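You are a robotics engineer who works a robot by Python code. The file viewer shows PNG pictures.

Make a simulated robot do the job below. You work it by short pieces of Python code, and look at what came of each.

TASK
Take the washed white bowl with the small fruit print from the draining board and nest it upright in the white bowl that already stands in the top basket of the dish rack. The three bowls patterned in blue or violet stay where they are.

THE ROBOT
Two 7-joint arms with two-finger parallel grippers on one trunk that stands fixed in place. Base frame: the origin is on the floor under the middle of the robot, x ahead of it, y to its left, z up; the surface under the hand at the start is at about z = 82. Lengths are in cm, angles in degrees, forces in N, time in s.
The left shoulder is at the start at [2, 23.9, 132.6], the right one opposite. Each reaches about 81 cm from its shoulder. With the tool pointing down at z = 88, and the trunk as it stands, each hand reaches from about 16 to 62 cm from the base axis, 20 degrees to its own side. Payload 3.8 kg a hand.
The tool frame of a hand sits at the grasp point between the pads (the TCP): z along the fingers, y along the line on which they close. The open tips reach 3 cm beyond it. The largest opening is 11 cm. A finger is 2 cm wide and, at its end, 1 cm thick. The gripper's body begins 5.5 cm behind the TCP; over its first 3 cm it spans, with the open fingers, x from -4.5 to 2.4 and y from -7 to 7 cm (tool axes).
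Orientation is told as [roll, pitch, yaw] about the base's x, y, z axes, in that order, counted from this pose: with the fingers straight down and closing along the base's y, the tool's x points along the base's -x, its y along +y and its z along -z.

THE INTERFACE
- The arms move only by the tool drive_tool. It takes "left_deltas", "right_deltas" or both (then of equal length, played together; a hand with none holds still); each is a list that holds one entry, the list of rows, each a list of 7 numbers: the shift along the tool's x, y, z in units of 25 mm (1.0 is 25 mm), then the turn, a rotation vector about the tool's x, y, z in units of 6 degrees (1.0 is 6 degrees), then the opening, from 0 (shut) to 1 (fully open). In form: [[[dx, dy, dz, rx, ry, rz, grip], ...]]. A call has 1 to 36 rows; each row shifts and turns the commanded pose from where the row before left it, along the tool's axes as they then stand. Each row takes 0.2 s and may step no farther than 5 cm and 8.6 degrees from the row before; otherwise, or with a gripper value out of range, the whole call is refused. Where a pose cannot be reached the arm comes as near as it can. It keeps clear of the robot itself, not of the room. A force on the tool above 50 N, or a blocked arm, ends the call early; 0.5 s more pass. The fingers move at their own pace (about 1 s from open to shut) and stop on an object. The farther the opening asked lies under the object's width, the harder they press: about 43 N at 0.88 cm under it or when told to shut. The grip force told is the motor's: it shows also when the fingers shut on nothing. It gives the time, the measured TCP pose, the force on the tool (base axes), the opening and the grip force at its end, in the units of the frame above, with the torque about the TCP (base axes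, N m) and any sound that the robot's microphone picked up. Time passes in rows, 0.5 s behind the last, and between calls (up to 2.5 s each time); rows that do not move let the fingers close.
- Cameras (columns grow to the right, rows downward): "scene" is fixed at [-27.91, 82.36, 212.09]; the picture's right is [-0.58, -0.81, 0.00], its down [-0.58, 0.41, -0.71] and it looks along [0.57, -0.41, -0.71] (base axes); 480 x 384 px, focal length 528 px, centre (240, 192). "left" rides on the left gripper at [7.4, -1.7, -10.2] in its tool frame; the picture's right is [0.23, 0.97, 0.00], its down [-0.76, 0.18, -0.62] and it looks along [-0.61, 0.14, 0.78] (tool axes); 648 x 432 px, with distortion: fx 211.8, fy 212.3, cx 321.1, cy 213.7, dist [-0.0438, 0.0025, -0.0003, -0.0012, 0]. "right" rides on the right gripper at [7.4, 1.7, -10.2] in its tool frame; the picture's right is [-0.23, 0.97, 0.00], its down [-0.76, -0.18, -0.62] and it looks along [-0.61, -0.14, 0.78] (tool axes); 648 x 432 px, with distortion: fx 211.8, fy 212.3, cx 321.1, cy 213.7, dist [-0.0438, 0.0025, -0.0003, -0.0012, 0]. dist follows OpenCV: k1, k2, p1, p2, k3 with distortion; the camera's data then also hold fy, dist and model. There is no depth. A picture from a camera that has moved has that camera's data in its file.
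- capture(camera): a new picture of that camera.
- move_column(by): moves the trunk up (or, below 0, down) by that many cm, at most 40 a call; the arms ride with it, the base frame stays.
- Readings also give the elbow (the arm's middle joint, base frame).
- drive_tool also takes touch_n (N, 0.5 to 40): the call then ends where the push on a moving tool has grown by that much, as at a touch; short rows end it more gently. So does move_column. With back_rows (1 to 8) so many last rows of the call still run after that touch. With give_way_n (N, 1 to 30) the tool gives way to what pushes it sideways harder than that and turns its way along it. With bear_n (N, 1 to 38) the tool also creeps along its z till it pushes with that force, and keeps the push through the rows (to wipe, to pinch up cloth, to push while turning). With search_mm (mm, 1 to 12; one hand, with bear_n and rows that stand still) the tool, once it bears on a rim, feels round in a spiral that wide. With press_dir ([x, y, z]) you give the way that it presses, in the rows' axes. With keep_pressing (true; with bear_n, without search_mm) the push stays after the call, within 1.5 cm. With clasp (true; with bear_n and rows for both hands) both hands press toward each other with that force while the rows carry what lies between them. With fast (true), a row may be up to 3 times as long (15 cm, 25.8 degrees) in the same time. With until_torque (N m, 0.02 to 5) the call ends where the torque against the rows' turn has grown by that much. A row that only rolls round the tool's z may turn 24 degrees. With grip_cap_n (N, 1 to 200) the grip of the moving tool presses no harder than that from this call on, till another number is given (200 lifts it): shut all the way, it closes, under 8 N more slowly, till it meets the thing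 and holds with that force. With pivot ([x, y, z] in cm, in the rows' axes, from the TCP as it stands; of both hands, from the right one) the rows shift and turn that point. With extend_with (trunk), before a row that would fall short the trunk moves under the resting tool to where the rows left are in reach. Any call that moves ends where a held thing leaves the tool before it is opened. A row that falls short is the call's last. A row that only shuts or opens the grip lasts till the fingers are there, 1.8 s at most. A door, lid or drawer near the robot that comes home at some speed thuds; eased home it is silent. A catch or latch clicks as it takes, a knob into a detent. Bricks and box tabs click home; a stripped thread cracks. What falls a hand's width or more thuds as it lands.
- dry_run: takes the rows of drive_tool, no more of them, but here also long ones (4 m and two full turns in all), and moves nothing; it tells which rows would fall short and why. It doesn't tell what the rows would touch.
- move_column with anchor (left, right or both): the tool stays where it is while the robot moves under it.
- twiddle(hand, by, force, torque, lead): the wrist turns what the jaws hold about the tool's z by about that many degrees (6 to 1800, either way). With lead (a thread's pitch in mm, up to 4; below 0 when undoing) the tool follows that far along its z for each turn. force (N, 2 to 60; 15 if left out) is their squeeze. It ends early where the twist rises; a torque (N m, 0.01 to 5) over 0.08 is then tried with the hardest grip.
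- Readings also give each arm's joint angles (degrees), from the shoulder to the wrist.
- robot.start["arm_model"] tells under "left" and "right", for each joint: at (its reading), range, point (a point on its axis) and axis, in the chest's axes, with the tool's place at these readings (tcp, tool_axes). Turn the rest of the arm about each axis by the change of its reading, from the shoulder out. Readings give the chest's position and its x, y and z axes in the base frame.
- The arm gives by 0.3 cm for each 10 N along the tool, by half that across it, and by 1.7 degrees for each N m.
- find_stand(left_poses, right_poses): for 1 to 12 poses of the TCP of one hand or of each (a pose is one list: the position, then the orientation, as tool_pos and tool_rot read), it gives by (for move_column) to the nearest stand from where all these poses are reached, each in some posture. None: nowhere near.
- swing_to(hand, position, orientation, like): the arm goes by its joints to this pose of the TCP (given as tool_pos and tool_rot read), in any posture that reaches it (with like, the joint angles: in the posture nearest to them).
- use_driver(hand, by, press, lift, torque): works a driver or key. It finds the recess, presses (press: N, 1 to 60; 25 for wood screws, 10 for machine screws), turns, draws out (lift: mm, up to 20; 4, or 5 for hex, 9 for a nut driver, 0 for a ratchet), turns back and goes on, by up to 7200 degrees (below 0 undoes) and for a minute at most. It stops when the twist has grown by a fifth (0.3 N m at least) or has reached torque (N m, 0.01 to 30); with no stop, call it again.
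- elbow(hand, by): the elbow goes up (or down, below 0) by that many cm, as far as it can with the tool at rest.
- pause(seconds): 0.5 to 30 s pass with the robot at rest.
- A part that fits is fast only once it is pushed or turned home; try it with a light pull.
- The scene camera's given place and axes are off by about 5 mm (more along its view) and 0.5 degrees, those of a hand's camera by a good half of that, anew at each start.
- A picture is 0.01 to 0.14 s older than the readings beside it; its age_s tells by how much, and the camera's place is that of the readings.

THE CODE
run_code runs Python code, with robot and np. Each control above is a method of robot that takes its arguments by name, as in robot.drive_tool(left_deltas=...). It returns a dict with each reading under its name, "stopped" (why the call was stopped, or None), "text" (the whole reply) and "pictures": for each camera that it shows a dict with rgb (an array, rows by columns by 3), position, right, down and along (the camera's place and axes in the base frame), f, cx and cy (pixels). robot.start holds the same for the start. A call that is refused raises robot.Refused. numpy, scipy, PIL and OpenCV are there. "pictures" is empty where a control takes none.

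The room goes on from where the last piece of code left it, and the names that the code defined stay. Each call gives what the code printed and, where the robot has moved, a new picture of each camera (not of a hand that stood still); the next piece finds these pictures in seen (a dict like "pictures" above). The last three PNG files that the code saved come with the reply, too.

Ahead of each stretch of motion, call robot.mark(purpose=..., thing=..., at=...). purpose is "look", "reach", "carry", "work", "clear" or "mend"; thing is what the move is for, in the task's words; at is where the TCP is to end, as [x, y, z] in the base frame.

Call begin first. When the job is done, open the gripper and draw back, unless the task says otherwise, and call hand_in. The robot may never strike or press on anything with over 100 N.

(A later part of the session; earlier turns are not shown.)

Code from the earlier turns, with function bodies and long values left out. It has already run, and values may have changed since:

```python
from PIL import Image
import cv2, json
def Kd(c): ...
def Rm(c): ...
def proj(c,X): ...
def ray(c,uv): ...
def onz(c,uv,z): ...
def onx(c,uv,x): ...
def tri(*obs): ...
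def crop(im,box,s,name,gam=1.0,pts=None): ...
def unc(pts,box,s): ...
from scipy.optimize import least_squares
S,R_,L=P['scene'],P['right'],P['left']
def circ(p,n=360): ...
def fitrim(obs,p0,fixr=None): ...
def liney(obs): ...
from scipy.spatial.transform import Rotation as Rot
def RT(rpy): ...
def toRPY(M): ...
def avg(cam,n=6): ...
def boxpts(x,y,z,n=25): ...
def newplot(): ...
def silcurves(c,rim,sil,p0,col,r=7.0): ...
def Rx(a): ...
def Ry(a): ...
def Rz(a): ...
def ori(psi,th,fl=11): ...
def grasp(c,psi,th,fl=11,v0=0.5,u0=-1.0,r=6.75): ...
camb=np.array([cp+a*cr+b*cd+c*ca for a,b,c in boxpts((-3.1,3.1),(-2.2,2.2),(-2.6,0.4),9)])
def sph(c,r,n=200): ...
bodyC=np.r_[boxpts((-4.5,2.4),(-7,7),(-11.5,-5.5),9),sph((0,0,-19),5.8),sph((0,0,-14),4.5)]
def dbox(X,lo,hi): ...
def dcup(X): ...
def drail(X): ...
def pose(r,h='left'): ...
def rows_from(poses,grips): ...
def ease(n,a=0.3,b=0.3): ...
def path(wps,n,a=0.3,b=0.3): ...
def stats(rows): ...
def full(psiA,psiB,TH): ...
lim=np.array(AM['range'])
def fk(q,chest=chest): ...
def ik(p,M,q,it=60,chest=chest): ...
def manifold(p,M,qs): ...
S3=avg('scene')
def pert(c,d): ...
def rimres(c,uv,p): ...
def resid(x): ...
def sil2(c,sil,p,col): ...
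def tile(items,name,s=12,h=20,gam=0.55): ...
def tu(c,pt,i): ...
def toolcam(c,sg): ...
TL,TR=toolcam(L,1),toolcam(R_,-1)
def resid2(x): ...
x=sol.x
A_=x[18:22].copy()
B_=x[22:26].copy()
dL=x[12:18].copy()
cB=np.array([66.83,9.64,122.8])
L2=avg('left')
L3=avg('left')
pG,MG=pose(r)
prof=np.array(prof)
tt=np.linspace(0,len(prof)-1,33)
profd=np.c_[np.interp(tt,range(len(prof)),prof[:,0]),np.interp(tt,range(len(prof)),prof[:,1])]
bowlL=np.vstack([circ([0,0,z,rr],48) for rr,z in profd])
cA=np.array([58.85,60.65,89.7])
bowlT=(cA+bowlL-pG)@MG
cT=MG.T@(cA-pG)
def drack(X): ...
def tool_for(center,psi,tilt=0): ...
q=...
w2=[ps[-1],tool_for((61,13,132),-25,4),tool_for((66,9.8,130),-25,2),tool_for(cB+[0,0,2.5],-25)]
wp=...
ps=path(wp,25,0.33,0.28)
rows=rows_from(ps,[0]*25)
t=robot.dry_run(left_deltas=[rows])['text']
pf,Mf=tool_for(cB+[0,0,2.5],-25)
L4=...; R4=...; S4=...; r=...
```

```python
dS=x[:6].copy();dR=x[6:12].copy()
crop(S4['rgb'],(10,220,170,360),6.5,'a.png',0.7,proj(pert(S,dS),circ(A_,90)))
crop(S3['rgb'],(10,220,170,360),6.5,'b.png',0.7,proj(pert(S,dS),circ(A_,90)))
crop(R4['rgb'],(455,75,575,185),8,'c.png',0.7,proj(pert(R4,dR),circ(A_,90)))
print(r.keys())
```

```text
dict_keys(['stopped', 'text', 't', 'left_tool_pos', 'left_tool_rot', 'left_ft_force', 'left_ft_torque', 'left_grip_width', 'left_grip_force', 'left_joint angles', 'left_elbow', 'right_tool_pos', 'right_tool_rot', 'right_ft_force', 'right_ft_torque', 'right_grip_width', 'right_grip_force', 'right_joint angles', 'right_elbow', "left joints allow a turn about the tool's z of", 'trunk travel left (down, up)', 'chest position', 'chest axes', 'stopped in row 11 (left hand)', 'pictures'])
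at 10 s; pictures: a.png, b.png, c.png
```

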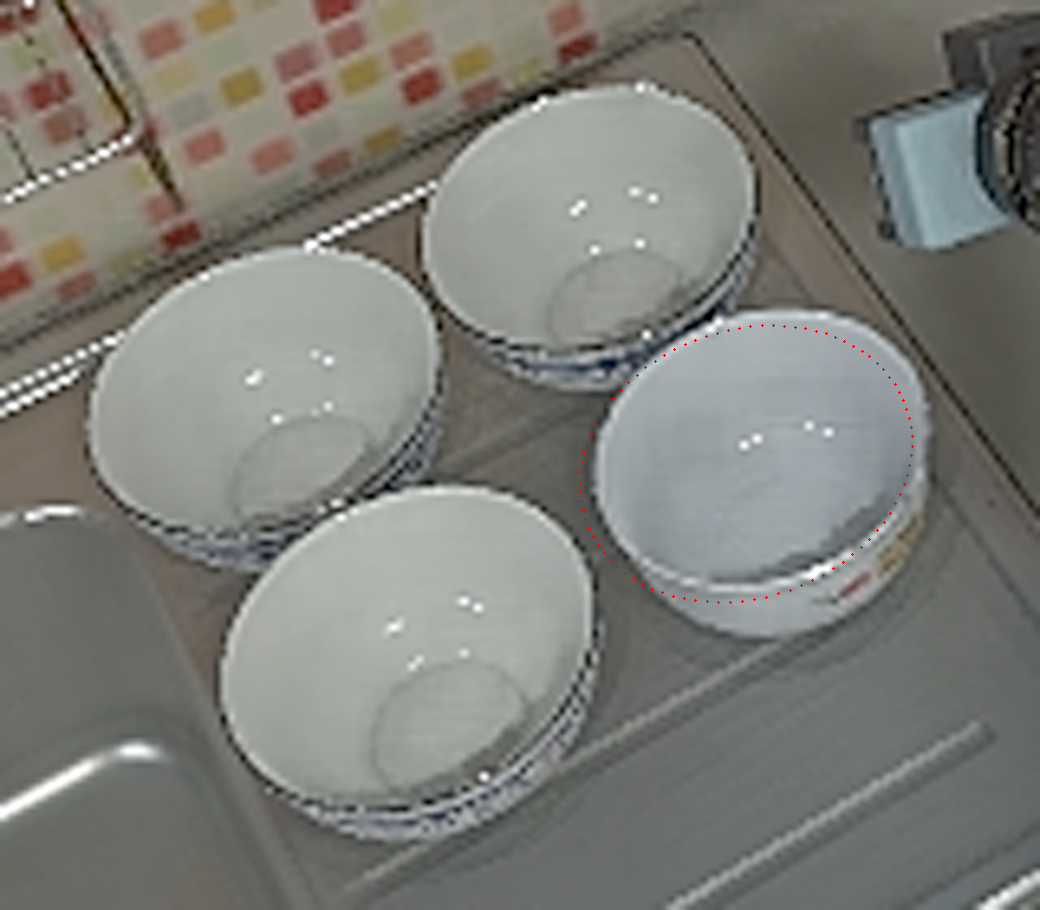

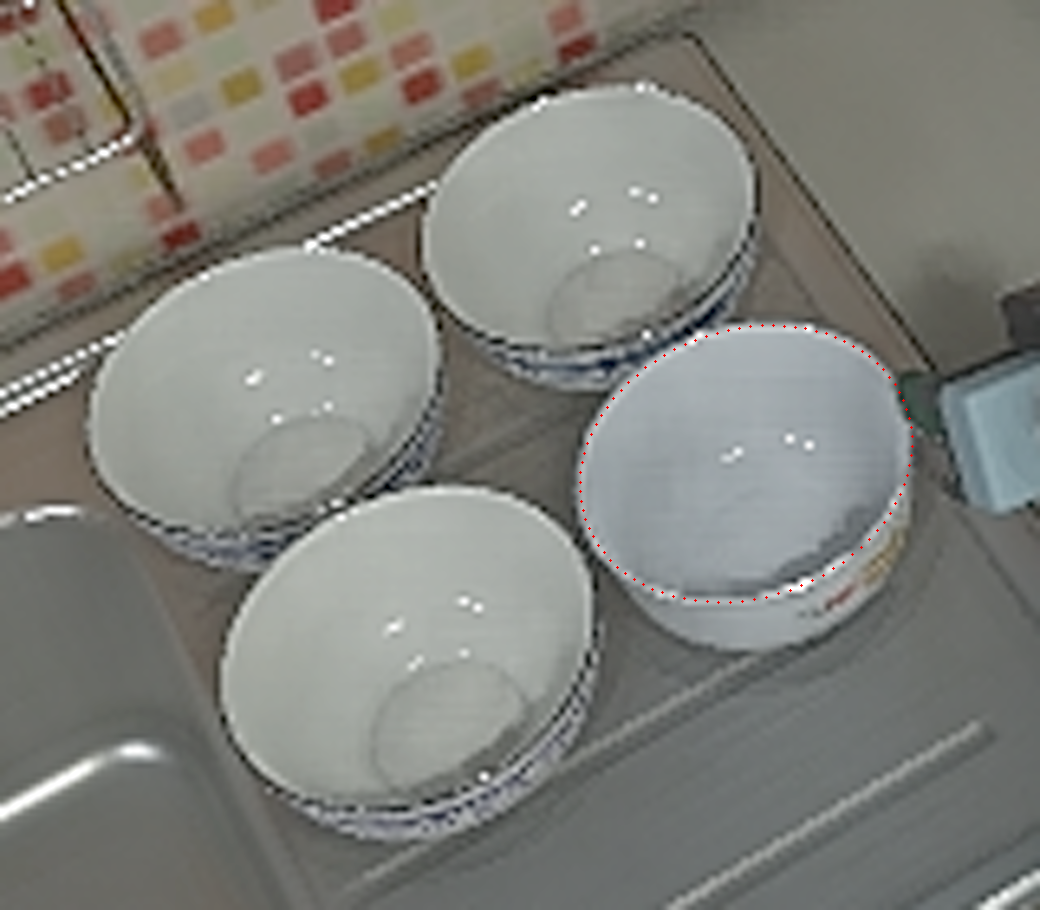

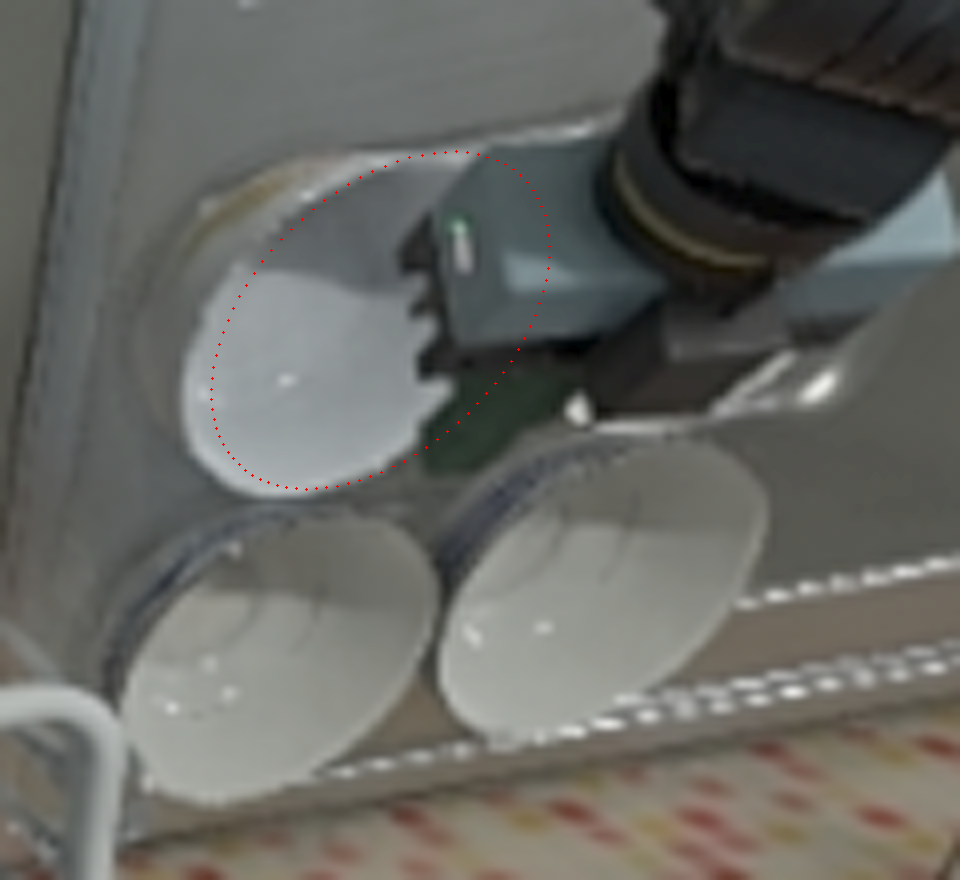

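```python
Sc,Rc=pert(S,dS),pert(R_,dR)
sE=unc([(20,419),(380,277),(690,165)],(0,0),2.5)
sE=np.r_[sE,unc([(20,308),(400,157),(780,10)],(145,50),5)]
rE=np.r_[unc([(370,211),(700,158),(985,108)],(400,200),4),unc([(5,254),(300,227),(610,196)],(0,250),4)]
print('pelmet lower',liney([(Sc,sE),(Rc,rE),(pert(L,dL),unc([(20,327),(350,382)],(0,200),4))]))
sE=unc([(20,374),(455,206),(690,117)],(0,0),2.5)
rE=np.r_[unc([(400,301),(808,237),(985,203)],(400,200),4),unc([(5,316),(300,293),(590,271)],(0,250),4)]
print('door lower',liney([(Sc,sE),(Rc,rE)]))
p,M=pose(r);q=np.array(r['left_joint angles'])
a,B,J,Ax=fk(q,np.array(r['chest position']));print(a,p)
def cyl(c,ax,rad,h,n=24,m=5):
    ax=ax/np.linalg.norm(ax);u=np.cross(ax,[0.3,0.5,0.8]);u/=np.linalg.norm(u);v=np.cross(ax,u)
    an=np.linspace(0,2*np.pi,n,endpoint=False)
    return np.vstack([c+t*ax+rad*(np.outer(np.cos(an),u)+np.outer(np.sin(an),v)) for t in np.linspace(-h,h,m)])
g=np.r_[boxpts((-2.4,2.4),(-5.5,5.5),(-11,-6)),boxpts((-4.5,-2.4),(-2.2,2.2),(-11,-6))]
X=np.r_[p+g@M.T,cyl(p-19*M[:,2],Ax[5],3.2,4.2,48,2),cyl(p-13*M[:,2],M[:,2],3.2,2,48,2)]
crop(R4['rgb'],(495,25,635,145),8,'a.png',0.55,proj(pert(R4,dR),X))
crop(S4['rgb'],(135,210,235,300),10,'b.png',0.55,proj(Sc,X))
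```

```text
pelmet lower (array([ 58.57, 143.84]), array([ 0.16,  0.09, -0.88,  0.2 ,  0.21,  0.04,  0.09,  0.15,  0.17, -0.17, -0.04,  0.09, -0.09, -0.02]))
door lower (array([ 58.78, 147.84]), array([-0.05,  0.06, -0.01,  0.02,  0.11,  0.03, -0.02, -0.12, -0.02]))
[ 53.9   50.91 109.47] [ 53.96  50.89 109.23]
at 10 s; pictures: a.png, b.png
```

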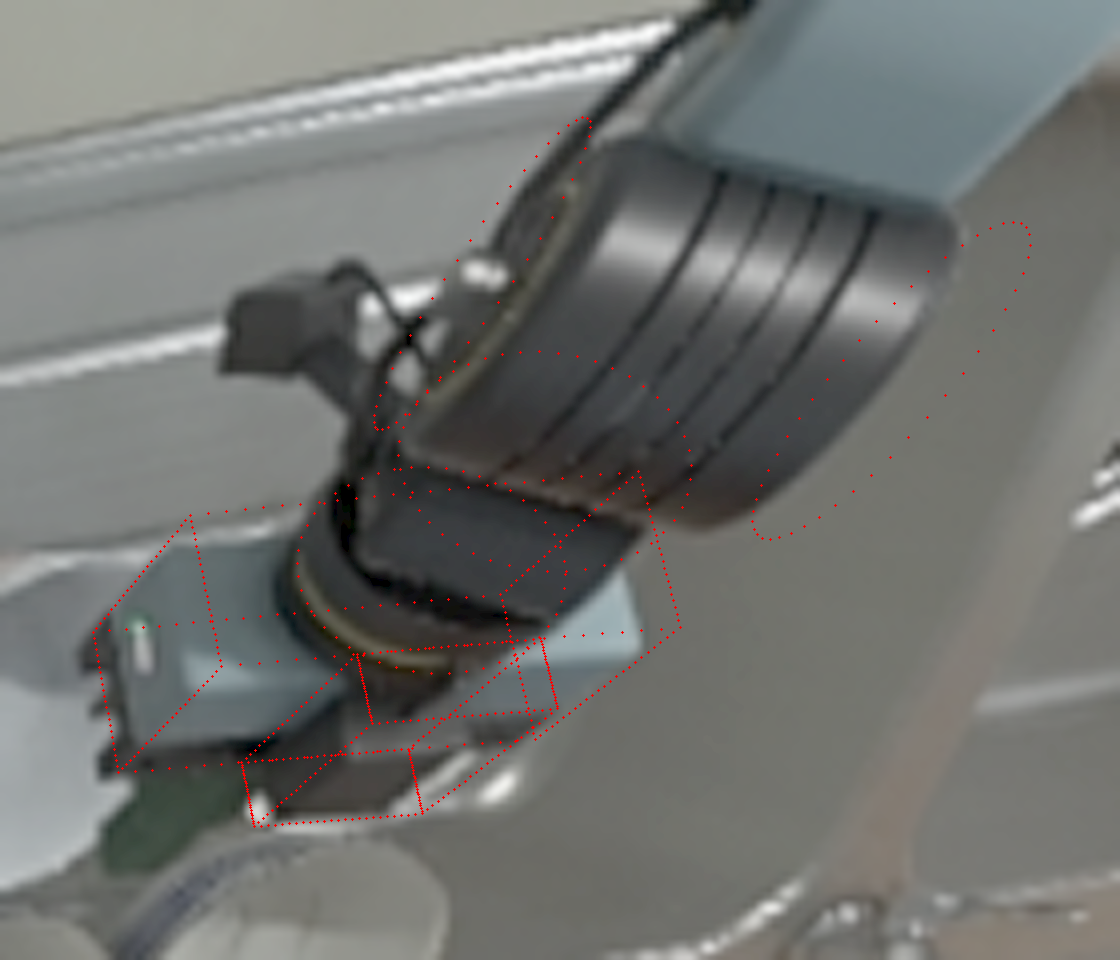

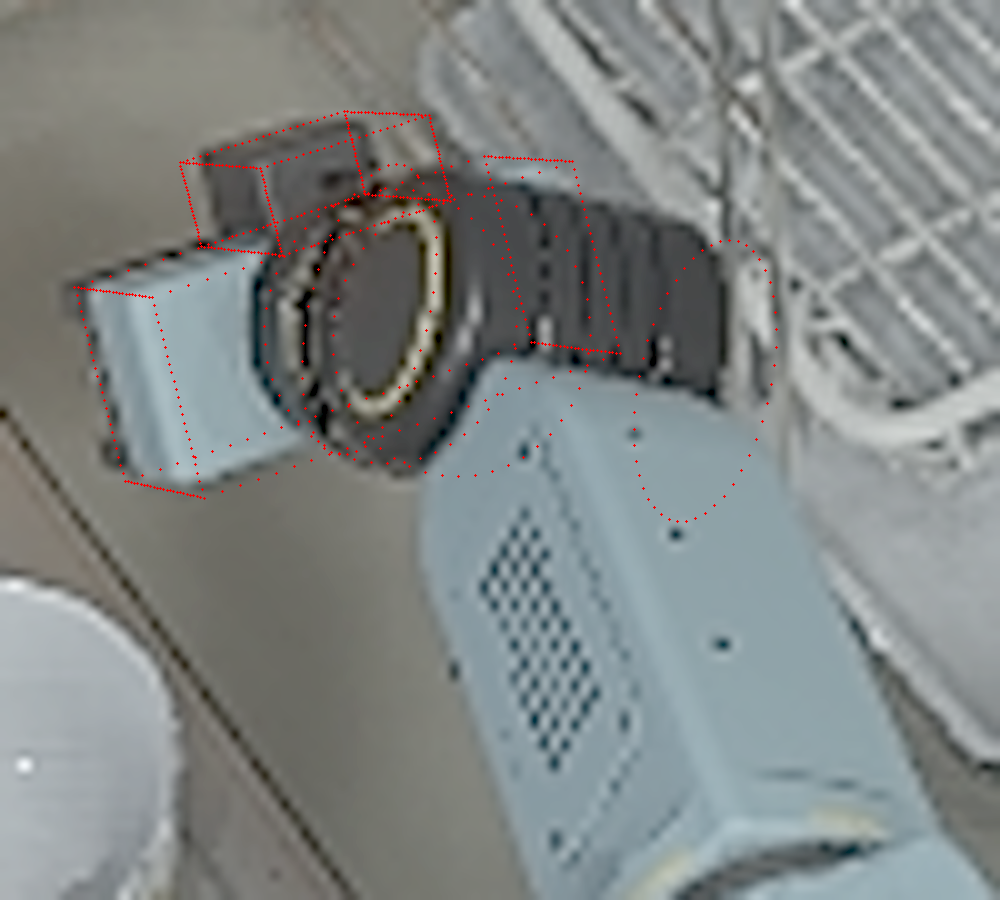

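```python
def surf(xr,yr,zr,st=0.7):
    xs=np.linspace(*xr,max(2,int((xr[1]-xr[0])/st)+1));ys=np.linspace(*yr,max(2,int((yr[1]-yr[0])/st)+1));zs=np.linspace(*zr,max(2,int((zr[1]-zr[0])/st)+1))
    G=np.array(np.meshgrid(xs,ys,zs)).reshape(3,-1).T
    m=(G[:,0]==xr[0])|(G[:,0]==xr[1])|(G[:,1]==yr[0])|(G[:,1]==yr[1])|(G[:,2]==zr[0])|(G[:,2]==zr[1]);return G[m]
hand=np.r_[surf((-2.4,2.4),(-5.5,5.5),(-11,-5.5)),surf((-4.5,-2.4),(-2.2,2.2),(-11,-5.5)),cyl(np.array([0,0,-14.5]),np.array([0,0,1.]),3.3,3.5,24,8)]
def armpts(p,M,q):
    a,B,J,Ax=fk(q);w=p-19*M[:,2];e=J[3];d=(w-e)/np.linalg.norm(w-e)
    return np.r_[p+hand@M.T,cyl(w,Ax[5],3.3,4.4,24,7),cyl(w-d*12,d,4.8,10,24,9)]
def dcup(X): return min(dbox(X,(58.4,-200,143.0),(100,200,250)),dbox(X,(58.1,-200,147),(100,200,250)),dbox(X,(54.3,32,151),(60,42,175)))
def bestq(p,M,qs):
    q,e=ik(p,M,qs,150)
    m=manifold(p,M,q)
    if len(m)==0: return q,-1
    mg=np.minimum(m-lim[:,0],lim[:,1]-m).min(1);return m[mg.argmax()],mg.max()
for th in (22,28,34):
  for psi in(-25,-35,-45,-55):
    p,M=grasp(cB+[0,0,4.2],psi,th,v0=-1.0,u0=-0.3,r=6.85)
    q,mg=bestq(p,M,np.array([90,20,-80,88,-130,70,-140.]))
    print(th,psi,'cup %.1f'%dcup(armpts(p,M,q)),p.round(1),q.round(0),round(mg),fk(q)[2][3].round(0))
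sA2=unc([(598,468),(612,405),(655,358),(715,324),(780,313),(850,322),(900,360),(925,420),(915,480),(875,537),(815,573),(750,587),(680,580),(625,540)],(10,220),6.5)
rA2=unc([(185,395),(200,320),(245,255),(305,198),(380,165),(200,455),(245,490),(310,494),(380,478)],(455,75),8)
lA2=unc([(455,3),(490,27),(545,39),(600,37),(650,22),(690,2)],(170,35),2.6)
f=lambda v: np.r_[rimres(Sc,sA2,np.r_[v,A_[2:]])/.5,rimres(pert(R4,dR),rA2,np.r_[v,A_[2:]])/.6,rimres(pert(L4,dL),lA2,np.r_[v,A_[2:]])/1.5]
s=least_squares(f,[59,59.5]);print(s.x,s.fun.round(1))
```

```text
22 -25 cup -2.4 [ 63.7   3.7 126. ] [ 106.    4. -100.   51.  -90.   76. -159.] 13 [ 33.  23. 141.]
22 -35 cup -1.7 [ 62.8   4.4 126. ] [ 105.    9.  -97.   59.  -91.   75. -167.] 5 [ 33.  26. 141.]
22 -45 cup -1.3 [ 61.9   5.1 126. ] [ 103.   14.  -93.   63.  -91.   75. -172.] -1 [ 33.  29. 140.]
22 -55 cup -1.3 [ 61.2   6.1 126. ] [ 101.   17.  -90.   66.  -90.   75. -172.] -1 [ 33.  31. 139.]
28 -25 cup -1.1 [ 63.7   3.7 126. ] [ 109.    8. -106.   61.  -89.   67. -153.] 19 [ 33.  25. 142.]
28 -35 cup -0.5 [ 62.8   4.4 126. ] [ 108.   13. -103.   66.  -89.   66. -162.] 10 [ 33.  28. 142.]
28 -45 cup -0.3 [ 61.9   5.1 126. ] [ 101.   18.  -90.   70.  -95.   70. -172.] -1 [ 33.  31. 139.]
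28 -55 cup -0.4 [ 61.2   6.1 126. ] [ 101.   21.  -90.   72.  -90.   68. -172.] -1 [ 33.  33. 139.]
34 -25 cup 0.4 [ 63.7   3.7 126. ] [ 113.   10. -113.   68.  -90.   58. -147.] 25 [ 32.  27. 144.]
34 -35 cup 0.8 [ 62.8   4.4 126. ] [ 111.   16. -109.   73.  -89.   56. -158.] 14 [ 32.  30. 143.]
34 -45 cup 0.8 [ 61.9   5.1 126. ] [ 107.   21. -101.   75.  -90.   57. -170.] 2 [ 32.  33. 141.]
34 -55 cup 0.5 [ 61.2   6.1 126. ] [ 101.   24.  -91.   76.  -90.   61. -172.] -1 [ 32.  35. 138.]
[59.13 59.75] [ 0.  -1.2 -0.5 -0.4  0.3 -0.2  0.9  1.   0.6 -0.4 -0.3 -0.2 -0.9  0.2 -0.7 -1.6 -1.1 -1.5 -0.8 -0.3  0.1  0.2 -1.5 -1.  -0.5  0.4  0.2  0.4  0.6]
at 10 s; pictures: none, as the robot has not moved
```

```python
c=pert(L2,dL)
g2=cv2.GaussianBlur(L2['rgb'].astype(np.float32).mean(2),(0,0),0.6)
from scipy.ndimage import map_coordinates
guess=np.array([(557,190),(554,178),(551,165),(548,150),(545,135),(541,120),(536,105),(529,92),(520,80),(508,70),(495,63),(480,59),(465,57),(450,57),(435,58),(420,60)],float)
T=np.gradient(guess,axis=0);T/=np.linalg.norm(T,axis=1)[:,None];N=np.c_[-T[:,1],T[:,0]]
sil=[]
for gpt,n in zip(guess,N):
    t=np.linspace(-4,4,81);pp=gpt+t[:,None]*n
    v=map_coordinates(g2,[pp[:,1],pp[:,0]],order=3);sil.append(pp[np.abs(np.gradient(v)).argmax()])
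sil=np.array(sil)
left=unc([(232,482),(238,420),(243,350),(254,275),(280,195),(320,135),(390,80)],(250,60),3.5)
crop(L2['rgb'],(300,40,580,220),4,'a.png',0.7,np.r_[sil,left])
im=newplot()
sil2(c,sil,[58.91,60.69,89.8],(255,0,0));sil2(c,left,[58.91,60.69,89.8],(0,0,255))
Image.fromarray(im).save('b.png')
for d in ray(c,np.r_[sil,left]):
    o=c['position'];t=((np.array([58.91,60.69])-o[:2])@d[:2])/(d[:2]@d[:2]);X=o+t*d
    print(round(np.linalg.norm(X[:2]-[58.91,60.69]),2),round(X[2],2),end=' | ')
```

```text
7.15 89.62 | 7.01 89.05 | 6.91 88.4 | 6.8 87.65 | 6.69 86.87 | 6.56 86.07 | 6.39 85.24 | 6.18 84.43 | 5.85 83.6 | 5.39 82.73 | 4.8 82.0 | 4.1 81.3 | 3.32 80.68 | 2.47 80.22 | 1.56 79.88 | 0.6 79.7 | 7.03 89.48 | 6.9 88.24 | 6.78 86.82 | 6.53 85.27 | 5.97 83.53 | 5.12 82.14 | 3.62 80.84 |
at 10 s; pictures: a.png, b.png
```

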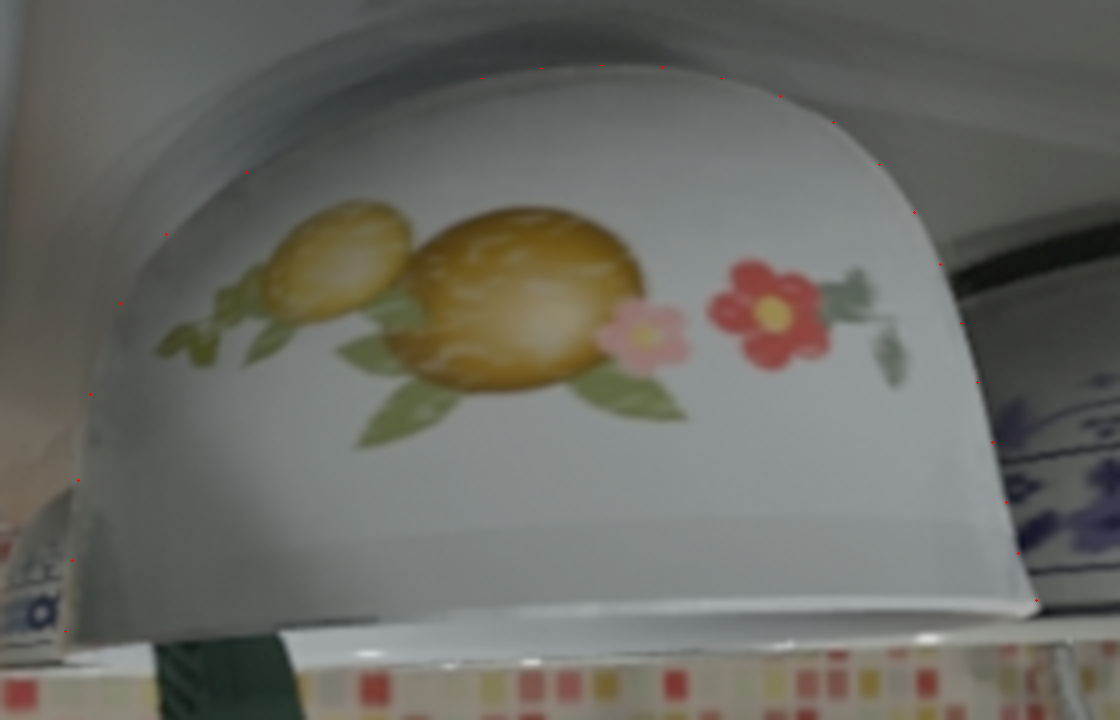

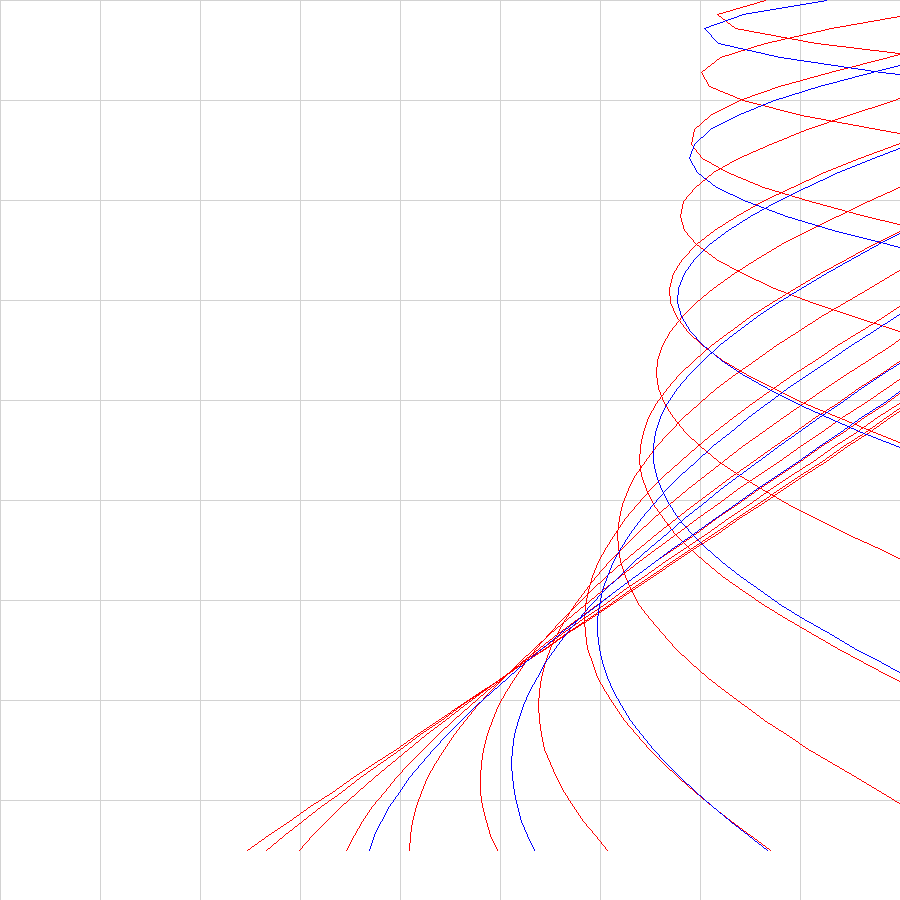

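```python
import time
outer=np.array([(7.14,-0.15),(7.0,-0.75),(6.9,-1.4),(6.82,-2.15),(6.72,-2.95),(6.6,-3.7),(6.45,-4.5),(6.15,-5.3),(5.8,-6.0),(5.15,-6.7),(3.8,-7.3)])
def make_sdf(tk=0.45):
    from scipy.interpolate import splprep,splev
    tck,u=splprep(outer.T,s=0.002);uu=np.linspace(0,1,600);o=np.array(splev(uu,tck)).T;d=np.array(splev(uu,tck,der=1)).T;d/=np.linalg.norm(d,axis=1)[:,None]
    mid=o+np.c_[d[:,1],-d[:,0]]*tk/2;mid[:,1]-=mid[0,1]+tk/2
    from scipy.spatial import cKDTree
    rr=np.arange(3,10,0.02);zz=np.arange(-8,2,0.02)
    G=np.array(np.meshgrid(rr,zz,indexing='ij')).reshape(2,-1).T
    dist,i=cKDTree(mid).query(G);n=(G-mid[i])/np.maximum(dist,1e-6)[:,None]
    return (dist-tk/2).reshape(len(rr),-1),n.reshape(len(rr),len(zz),2),mid
SD,SN,mid=make_sdf()
def simgrip(th,v0,u0,fl,F=43,m=0.38,mu=0.5,k=25,nst=5000):
    p,M=grasp([0,0,0],0,th,fl,v0,u0,6.85)
    zs=np.linspace(-3.5,2.97,27);xs=np.linspace(-.95,.95,7)
    G=np.array([(a,0,b) for a in xs for b in zs]);wt=np.array([(1.0 if abs(a)>.9 or b>2.9 else 0.5) for a in xs for b in zs])
    base=np.r_[p+G@M.T,p+G@M.T];sg=np.r_[np.ones(len(G)),-np.ones(len(G))];wt=np.r_[wt,wt]*k;ey=M[:,1]
    com=np.array([0,0,-4.3]);c=com.copy();Rb=np.eye(3);h=0.6;slip=np.zeros((len(base),3));prev=None
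    v=np.zeros(3);w=np.zeros(3);vh=0;dt=0.02;W=m*9.81;out=None
    for it in range(nst):
        X=base+np.outer(sg*h,ey);Y=(X-c)@Rb+com;rr=np.hypot(Y[:,0],Y[:,1])
        fi=np.clip((rr-3)/.02,0,348);fj=np.clip((Y[:,2]+8)/.02,0,498);i=np.round(fi).astype(int);j=np.round(fj).astype(int)
        n2=SN[i,j];d=SD[i,j]+0.02*((fi-i)*n2[:,0]+(fj-j)*n2[:,1])
        n=np.c_[n2[:,0]*Y[:,0]/rr,n2[:,0]*Y[:,1]/rr,n2[:,1]]@Rb.T
        # a flat pad pushes along its own normal except at its edges
        inner=np.tile((np.abs(G[:,0])<.9)&(G[:,2]<2.9),2);n[inner]=np.outer(sg[inner],ey)
        fn=np.maximum(-d,0)*wt
        if prev is not None: slip+=(Y-prev)@Rb.T
        prev=Y;slip-=n*(slip*n).sum(1)[:,None]
        sn=np.linalg.norm(slip,axis=1);cap=(mu if it>800 else 0.05)*fn/wt;slip*=np.minimum(1,cap/np.maximum(sn,1e-9))[:,None]
        f=-n*fn[:,None]+slip*wt[:,None]
        g=W*np.clip((it-900)/1200,0,1)
        Ft=f.sum(0)+[0,0,-g];Tq=np.cross(X-c,f).sum(0)
        if it<=800: Ft[[0,2]]=0;Tq[:]=0
        Fh=-(f@ey*sg).sum()-2*F*min(1,it/400)
        # damped steps about the grip point
        Tp=Tq+np.cross(c-p,Ft) if it>800 else Tq
        v=0.9*v+Ft*2e-4;w=0.9*w+Tp*1.0e-4;vh=0.9*vh+Fh*1e-4
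        dRm=Rot.from_rotvec(w).as_matrix();c=p+dRm@(c-p)+v;Rb=dRm@Rb;h+=vh
        if it==800: w0=2*h
        if it>800 and (h<0.02 or c[2]<-9): return 'LOST',round(w0,2),round(g/W,2)
    return 'tilt %.1f'%np.degrees(np.arccos(Rb[2,2])),'w %.2f/%.2f'%(w0,2*h),(c-com).round(1)
t0=time.time()
for F,mu in((43,0.5),(21.5,0.5),(43,0.2)):
    print('F',F,'mu',mu)
    for a in((50,0.1,-0.95,11),(36,-1.2,-0.3,9),(36,-1.8,0,10)):
        print('  ',a,simgrip(*a,F=F,mu=mu,nst=3500))
print(time.time()-t0)
```

```text
F 43 mu 0.5
   (50, 0.1, -0.95, 11) ('tilt 0.9', 'w 0.46/0.44', array([0.1, 0.1, 0.1]))
   (36, -1.2, -0.3, 9) ('tilt 0.6', 'w 0.54/0.54', array([0.1, 0. , 0.1]))
   (36, -1.8, 0, 10) ('tilt 1.0', 'w 0.59/0.54', array([-0.1,  0.1,  0.1]))
F 21.5 mu 0.5
   (50, 0.1, -0.95, 11) ('tilt 0.6', 'w 0.55/0.56', array([ 0. ,  0. , -0.1]))
   (36, -1.2, -0.3, 9) ('tilt 0.4', 'w 0.62/0.62', array([ 0., -0., -0.]))
   (36, -1.8, 0, 10) ('tilt 1.0', 'w 0.70/0.69', array([0.1, 0. , 0.1]))
F 43 mu 0.2
   (50, 0.1, -0.95, 11) ('tilt 1.0', 'w 0.46/0.43', array([0.2, 0.1, 0.1]))
   (36, -1.2, -0.3, 9) ('tilt 0.9', 'w 0.54/0.53', array([0.1, 0. , 0.1]))
   (36, -1.8, 0, 10) ('tilt 1.2', 'w 0.59/0.54', array([-0.1,  0.1,  0.1]))
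19.297924280166626
at 10 s; pictures: none, as the robot has not moved
```

```python
t0=time.time()
for F,mu in((43,0.1),(43,0.25),(43,0.8)):
    print('F',F,'mu',mu)
    for a in((50,0.1,-0.95,11),(50,-1.6,0,9),(36,-1.2,-0.3,9),(36,-1.8,0,10),(36,-1.2,-1.0,9),(36,-1.2,0.4,9)):
        o=simgrip(*a,F=F,mu=mu,m=3.0,nst=2600)
        print('  ',a,o)
print(time.time()-t0)
```

```text
F 43 mu 0.1
   (50, 0.1, -0.95, 11) ('LOST', np.float64(0.46), np.float64(0.34))
   (50, -1.6, 0, 9) ('LOST', np.float64(0.6), np.float64(0.45))
   (36, -1.2, -0.3, 9) ('LOST', np.float64(0.54), np.float64(0.47))
   (36, -1.8, 0, 10) ('LOST', np.float64(0.59), np.float64(0.49))
   (36, -1.2, -1.0, 9) ('LOST', np.float64(0.49), np.float64(0.55))
   (36, -1.2, 0.4, 9) ('LOST', np.float64(0.5), np.float64(0.44))
F 43 mu 0.25
   (50, 0.1, -0.95, 11) ('LOST', np.float64(0.46), np.float64(0.37))
   (50, -1.6, 0, 9) ('LOST', np.float64(0.6), np.float64(0.6))
   (36, -1.2, -0.3, 9) ('LOST', np.float64(0.54), np.float64(0.63))
   (36, -1.8, 0, 10) ('LOST', np.float64(0.59), np.float64(0.75))
   (36, -1.2, -1.0, 9) ('LOST', np.float64(0.49), np.float64(0.61))
   (36, -1.2, 0.4, 9) ('LOST', np.float64(0.5), np.float64(0.61))
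F 43 mu 0.8
   (50, 0.1, -0.95, 11) ('LOST', np.float64(0.46), np.float64(0.38))
   (50, -1.6, 0, 9) ('tilt 50.3', 'w 0.60/1.01', array([-0.9, -4.8, -4.3]))
   (36, -1.2, -0.3, 9) ('tilt 60.0', 'w 0.54/0.19', array([-1.3, -6.5, -4.5]))
   (36, -1.8, 0, 10) ('LOST', np.float64(0.59), np.float64(0.96))
   (36, -1.2, -1.0, 9) ('tilt 60.1', 'w 0.49/0.18', array([-2. , -6.5, -4.5]))
   (36, -1.2, 0.4, 9) ('LOST', np.float64(0.5), np.float64(0.79))
17.311643600463867
at 10 s; pictures: none, as the robot has not moved
```

```python
crop(L3['rgb'],(280,140,370,245),10,'a.png',0.5)
cc=pert(TL,dL)
f=np.r_[boxpts((-0.95,0.95),(0.37,0.37),(-4,2.97),25),boxpts((-0.95,0.95),(-0.37,-0.37),(-4,2.97),25)]
crop(L3['rgb'],(280,140,370,245),10,'b.png',0.5,proj(cc,f))
crop(L4['rgb'],(280,140,370,245),10,'c.png',0.5)
```

```text
at 10 s; pictures: a.png, b.png, c.png
```

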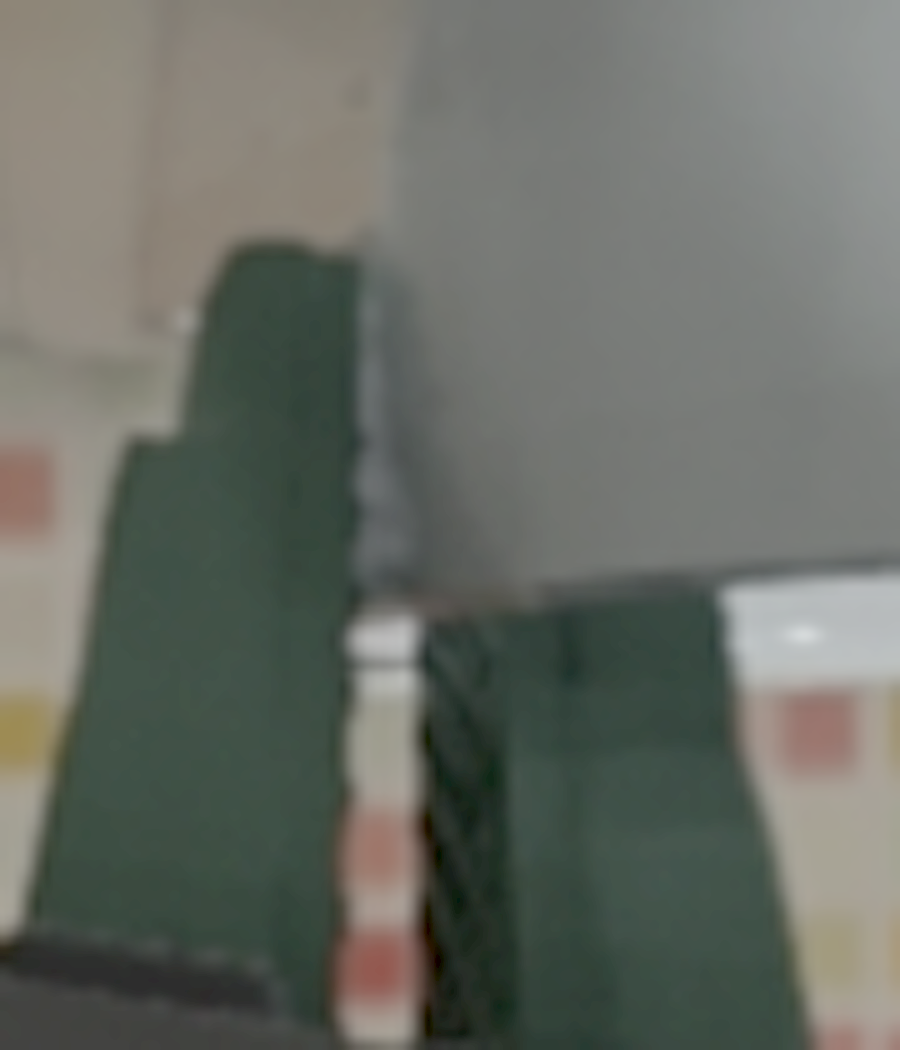

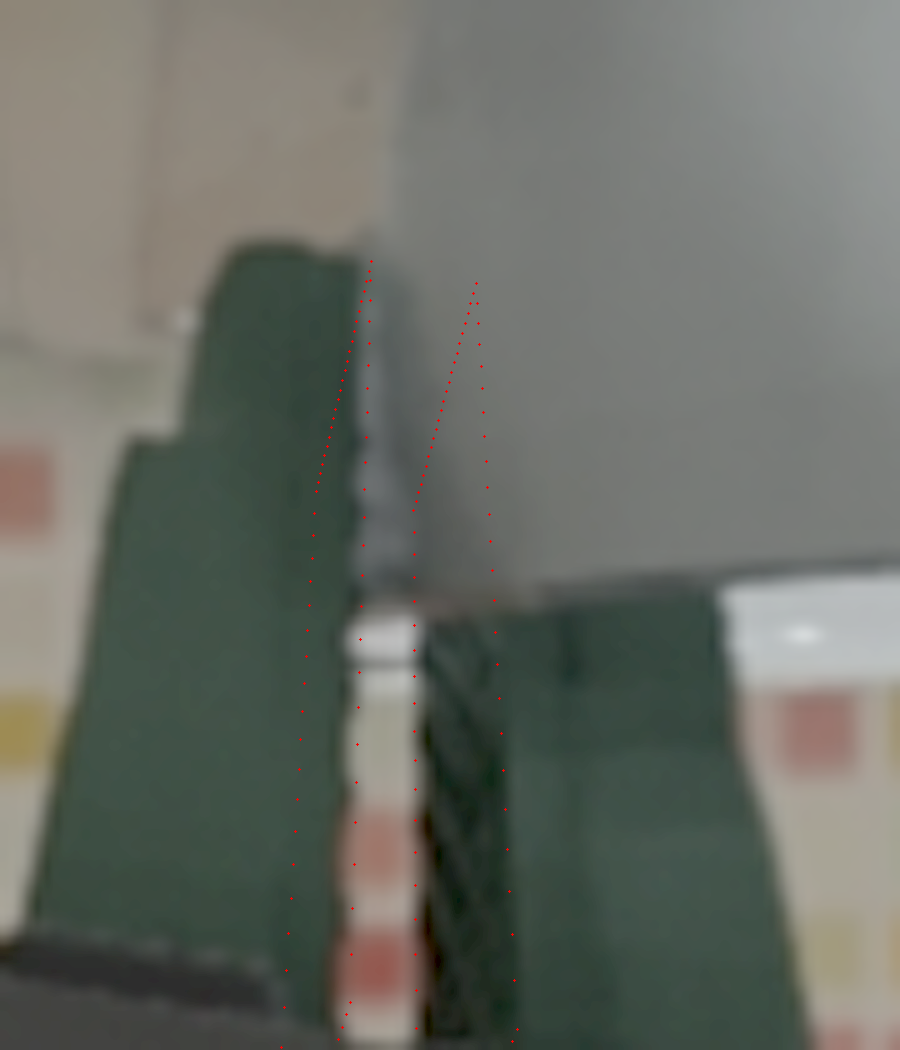

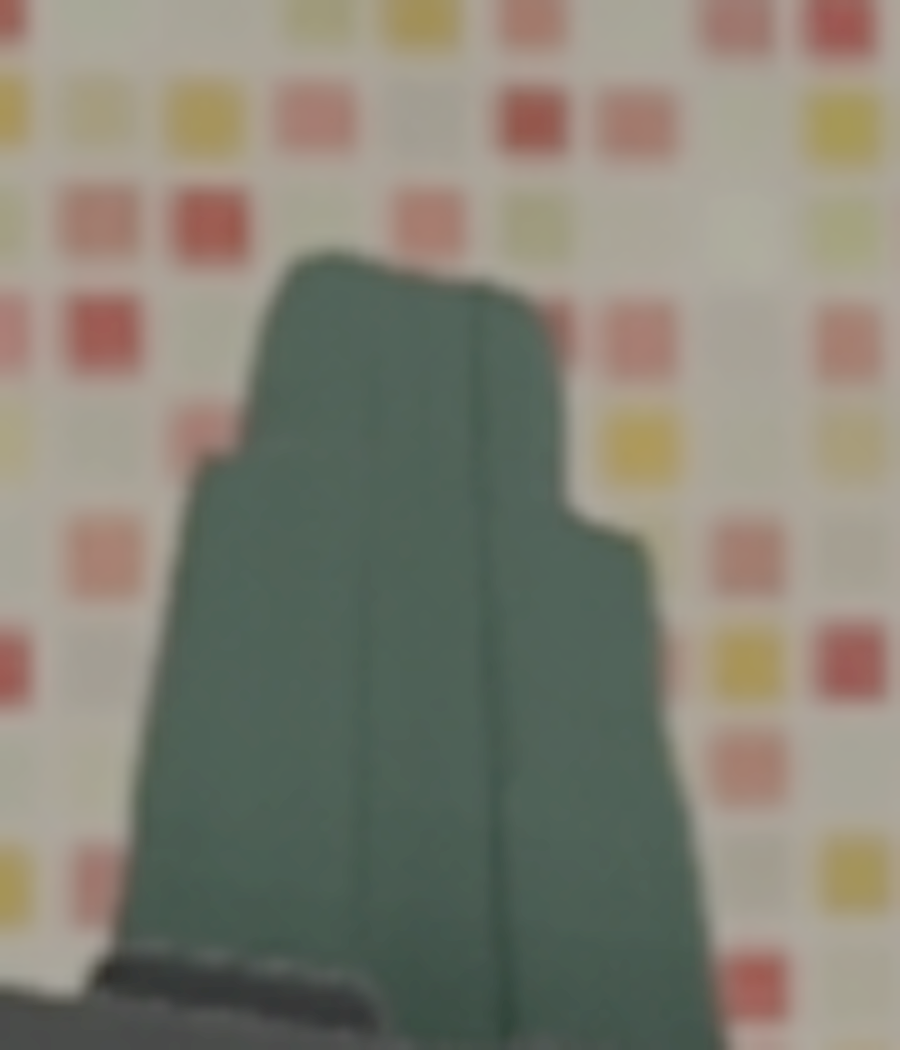

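```python
cA=np.array([59.13,59.75,89.8]);cB=np.array([66.83,9.64,122.9])
TH=37;FL=9.5;V0=-1.6;U0=-0.3
def gr(c,psi): return grasp(c,psi,TH,FL,V0,U0,7.0)
for psi in(10,0,-10,-20):
    p,M=gr(cA,psi);q,mg=bestq(p,M,np.array([45,50,-65,50,-131,20,-160.]));print(psi,p.round(1),q.round(0),round(mg))
p0,M0=gr([0,0,0],0)
cT=M0.T@(-p0);MG=M0
prof=np.r_[[[7.14,0]],outer,[[3.6,-7.7],[0.1,-7.7]]]
tt=np.linspace(0,len(prof)-1,40);profd=np.c_[np.interp(tt,range(len(prof)),prof[:,0]),np.interp(tt,range(len(prof)),prof[:,1])]
bowlL=np.vstack([circ([0,0,z,rr],72) for rr,z in profd]);bowlT=(bowlL-p0)@M0
from scipy.spatial import cKDTree
midtree=cKDTree(mid)
def dB(X):
    Y=X-cB;return midtree.query(np.c_[np.hypot(Y[:,0],Y[:,1]),Y[:,2]])[0].min()-0.225
def tool_for(center,psi,tilt=0,tdir=0):
    Mb=Rz(tdir)@Ry(-tilt)@Rz(psi-tdir);M=Mb@MG
    return np.array(center)-M@cT,M
fing=np.r_[surf((-1,1),(-1.4,-0.35),(-5.5,3),0.3)]
for psiB in(-20,-28):
  q=np.array([95,20,-85,80,-110,70,-150.])
  for off,tilt in(((-12,3,10),16),((-8,1,9.6),16),((-5,0.3,9.2),16),((-3.2,0,8.5),15),((-1.8,0,7.4),11),((-0.7,0,6.3),5),((-0.1,0,5.3),1),((0,0,4.6),0)):
    p,M=tool_for(cB+off,psiB,tilt)
    q,e=ik(p,M,q)
    X=armpts(p,M,q)
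    print(psiB,off,tilt,'cup %.1f B %.2f fingerB %.1f rail %.1f camrail %.1f'%(dcup(X),dB(p+bowlT@M.T),dB(p+fing@M.T),drail(p+bowlT@M.T),drail(p+camb@M.T)),p.round(1),q.round(0))
```

```text
10 [60.  53.1 88.2] [  68.   39. -123.   36.  -91.   15. -154.] 18
0 [58.8 53.  88.2] [  62.   45. -103.   41.  -90.   16. -172.] -1
-10 [57.7 53.2 88.2] [  49.   48.  -72.   42.  -90.   24. -172.] -1
-20 [56.5 53.5 88.2] [  41.   45.  -47.   39.  -90.   34. -172.] -1
-20 (-12, 3, 10) 16 cup 8.7 B 3.30 fingerB 7.7 rail 1.9 camrail 14.0 [ 52.8   6.4 130.7] [ 102.   29.  -88.  111. -129.   82. -119.]
-20 (-8, 1, 9.6) 16 cup 6.2 B 1.83 fingerB 5.6 rail 2.0 camrail 10.3 [ 56.8   4.4 130.3] [ 101.   24.  -88.  101. -130.   78. -123.]
-20 (-5, 0.3, 9.2) 16 cup 4.8 B 0.95 fingerB 4.5 rail 3.0 camrail 7.6 [ 59.8   3.7 129.9] [ 100.   21.  -89.   93. -131.   74. -126.]
-20 (-3.2, 0, 8.5) 15 cup 4.1 B 0.81 fingerB 3.6 rail 3.9 camrail 6.1 [ 61.5   3.4 129.2] [ 100.   19.  -89.   87. -130.   72. -129.]
-20 (-1.8, 0, 7.4) 11 cup 3.8 B 0.62 fingerB 2.5 rail 4.3 camrail 5.4 [ 62.8   3.4 128.3] [  99.   17.  -89.   82. -125.   71. -133.]
-20 (-0.7, 0, 6.3) 5 cup 2.3 B 0.62 fingerB 1.5 rail 4.6 camrail 5.3 [ 63.7   3.4 127.4] [  99.   15.  -88.   74. -118.   71. -139.]
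-20 (-0.1, 0, 5.3) 1 cup 0.8 B 0.54 fingerB 0.6 rail 4.7 camrail 5.2 [ 64.2   3.4 126.6] [  98.   13.  -87.   69. -115.   72. -143.]
-20 (0, 0, 4.6) 0 cup 0.6 B 0.34 fingerB -0.0 rail 4.6 camrail 4.7 [ 64.2   3.4 125.9] [  98.   12.  -87.   68. -114.   72. -144.]
-28 (-12, 3, 10) 16 cup 9.4 B 3.31 fingerB 8.1 rail 1.9 camrail 14.0 [ 52.    6.8 130.4] [ 102.   33.  -87.  114. -128.   77. -127.]
-28 (-8, 1, 9.6) 16 cup 6.8 B 1.83 fingerB 5.7 rail 2.0 camrail 10.3 [ 56.    4.8 130. ] [ 100.   28.  -87.  104. -129.   73. -130.]
-28 (-5, 0.3, 9.2) 16 cup 5.3 B 0.95 fingerB 4.4 rail 3.0 camrail 7.7 [ 59.    4.1 129.6] [  99.   25.  -88.   96. -129.   70. -134.]
-28 (-3.2, 0, 8.5) 15 cup 4.6 B 0.81 fingerB 3.5 rail 3.9 camrail 6.1 [ 60.7   3.8 129. ] [  99.   23.  -88.   91. -128.   68. -136.]
-28 (-1.8, 0, 7.4) 11 cup 4.1 B 0.62 fingerB 2.4 rail 4.3 camrail 5.4 [ 62.    3.8 128.1] [  98.   21.  -88.   85. -123.   67. -141.]
-28 (-0.7, 0, 6.3) 5 cup 2.8 B 0.62 fingerB 1.4 rail 4.6 camrail 5.3 [ 62.9   3.8 127.3] [  98.   18.  -87.   78. -116.   68. -147.]
-28 (-0.1, 0, 5.3) 1 cup 1.4 B 0.54 fingerB 0.6 rail 4.7 camrail 5.2 [ 63.3   3.8 126.6] [  98.   17.  -86.   74. -111.   69. -150.]
-28 (0, 0, 4.6) 0 cup 1.1 B 0.34 fingerB -0.0 rail 4.6 camrail 4.7 [ 63.4   3.8 125.9] [  97.   16.  -86.   73. -111.   69. -151.]
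at 10 s; pictures: none, as the robot has not moved
```

```python
TH=39;V0=-1.7;U0=-0.45
p0,M0=gr([0,0,0],0);cT=M0.T@(-p0);MG=M0;bowlT=(bowlL-p0)@M0
for psi in(10,5,0,-10):
    p,M=gr(cA,psi)
    sol=[]
    for j3 in range(-145,30,12):
        q,e=ik(p,M,np.array([45-j3*0.2,48,j3,40,-110,20,-160.]),200)
        if e<0.05: sol.append(q)
    print('psi',psi,p.round(1))
    for q in sol: print('   ',q.round(0),np.minimum(q-lim[:,0],lim[:,1]-q).min().round(0))
    w=[pose(r),(p-M[:,2]*9,M),(p,M),(p+[0,0,3],M),tool_for(cA+[-1,-1,10],psi),tool_for((52.5,54.5,117),psi-8,5),tool_for((50.3,43.5,131.5),-14,10),tool_for((53,29,135),-20,14),tool_for(cB+[-5,0.3,9.2],-28,16),tool_for(cB+[0,0,4.7],-28)]
    print(robot.dry_run(left_deltas=[rows_from(w,[0.3]*9)])['text'])
p,M=tool_for(cB+[0,0,4.7],-28);q,e=ik(p,M,np.array([97,16,-86,73,-111,69,-151.]))
a,B,J,Ax=fk(q);w_=p-19*M[:,2];d=(w_-J[3])/np.linalg.norm(w_-J[3])
print(dcup(p+hand@M.T),dcup(cyl(w_,Ax[5],3.3,4.4,24,7)),dcup(cyl(w_-d*12,d,4.8,10,24,9)),w_,Ax[5])
```

```text
psi 10 [59.9 53.1 88.1]
    [  70.   39. -131.   38.  -99.   10. -140.] 16.0
    [  68.   40. -122.   38. -103.   13. -143.] 25.0
    [  65.   41. -114.   38. -107.   15. -145.] 27.0
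    [  63.   42. -106.   38. -111.   17. -148.] 24.0
    [  60.   42.  -98.   38. -114.   19. -150.] 22.0
    [  57.   42.  -90.   38. -118.   21. -153.] 19.0
    [  54.   42.  -82.   38. -121.   23. -156.] 16.0
    [  51.   42.  -73.   38. -125.   25. -160.] 12.0
    [  48.   41.  -64.   38. -129.   27. -163.] 9.0
    [  46.   40.  -55.   38. -133.   29. -167.] 5.0
    [  43.   38.  -47.   38. -137.   31. -170.] 2.0
    [  42.   37.  -42.   38. -139.   32. -172.] 0.0
    [  42.   37.  -42.   38. -139.   32. -172.] 0.0
    [  42.   37.  -42.   38. -139.   32. -172.] 0.0
    [  42.   37.  -42.   38. -139.   32. -172.] 0.0
every row is in reach
psi 5 [59.3 53.  88.1]
    [  70.   41. -129.   41.  -90.    8. -154.] 18.0
    [  68.   42. -122.   41.  -95.   10. -155.] 17.0
    [  65.   43. -114.   41. -100.   12. -157.] 15.0
    [  62.   44. -106.   41. -104.   14. -159.] 13.0
    [  59.   45.  -98.   41. -108.   17. -161.] 11.0
    [  56.   45.  -89.   41. -111.   19. -164.] 8.0
    [  53.   44.  -80.   41. -115.   21. -167.] 5.0
    [  50.   44.  -71.   41. -119.   24. -170.] 2.0
    [  48.   43.  -65.   41. -122.   25. -172.] 0.0
    [  48.   43.  -65.   41. -122.   25. -172.] 0.0
    [  48.   43.  -65.   41. -122.   25. -172.] 0.0
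    [  48.   43.  -65.   41. -122.   25. -172.] 0.0
    [  48.   43.  -65.   41. -122.   25. -172.] 0.0
    [  48.   43.  -65.   41. -122.   25. -172.] 0.0
    [  48.   43.  -65.   41. -122.   25. -172.] 0.0
every row is in reach
psi 0 [58.7 53.  88.1]
left hand would fall short: row 4 (row 4: joint 3, 5 at its end (1 is at the shoulder); short by 7.3 cm and 1.0 degrees; another posture of the arm reaches the last pose; with extend_with the robot looks for a place from which the rows are in reach)
psi -10 [57.5 53.2 88.1]
left hand would fall short: row 4, 5, 6 (row 4: joint 3, 5 at its end (1 is at the shoulder); short by 3.9 cm and 1.0 degrees; another posture of the arm reaches the last pose; with extend_with the robot looks for a place from which the rows are in reach)
3.6125643260040956 1.7842213089447754 4.756100957546515 [ 51.58   7.38 140.49] [0.72 0.52 0.46]
at 10 s; pictures: scene
```

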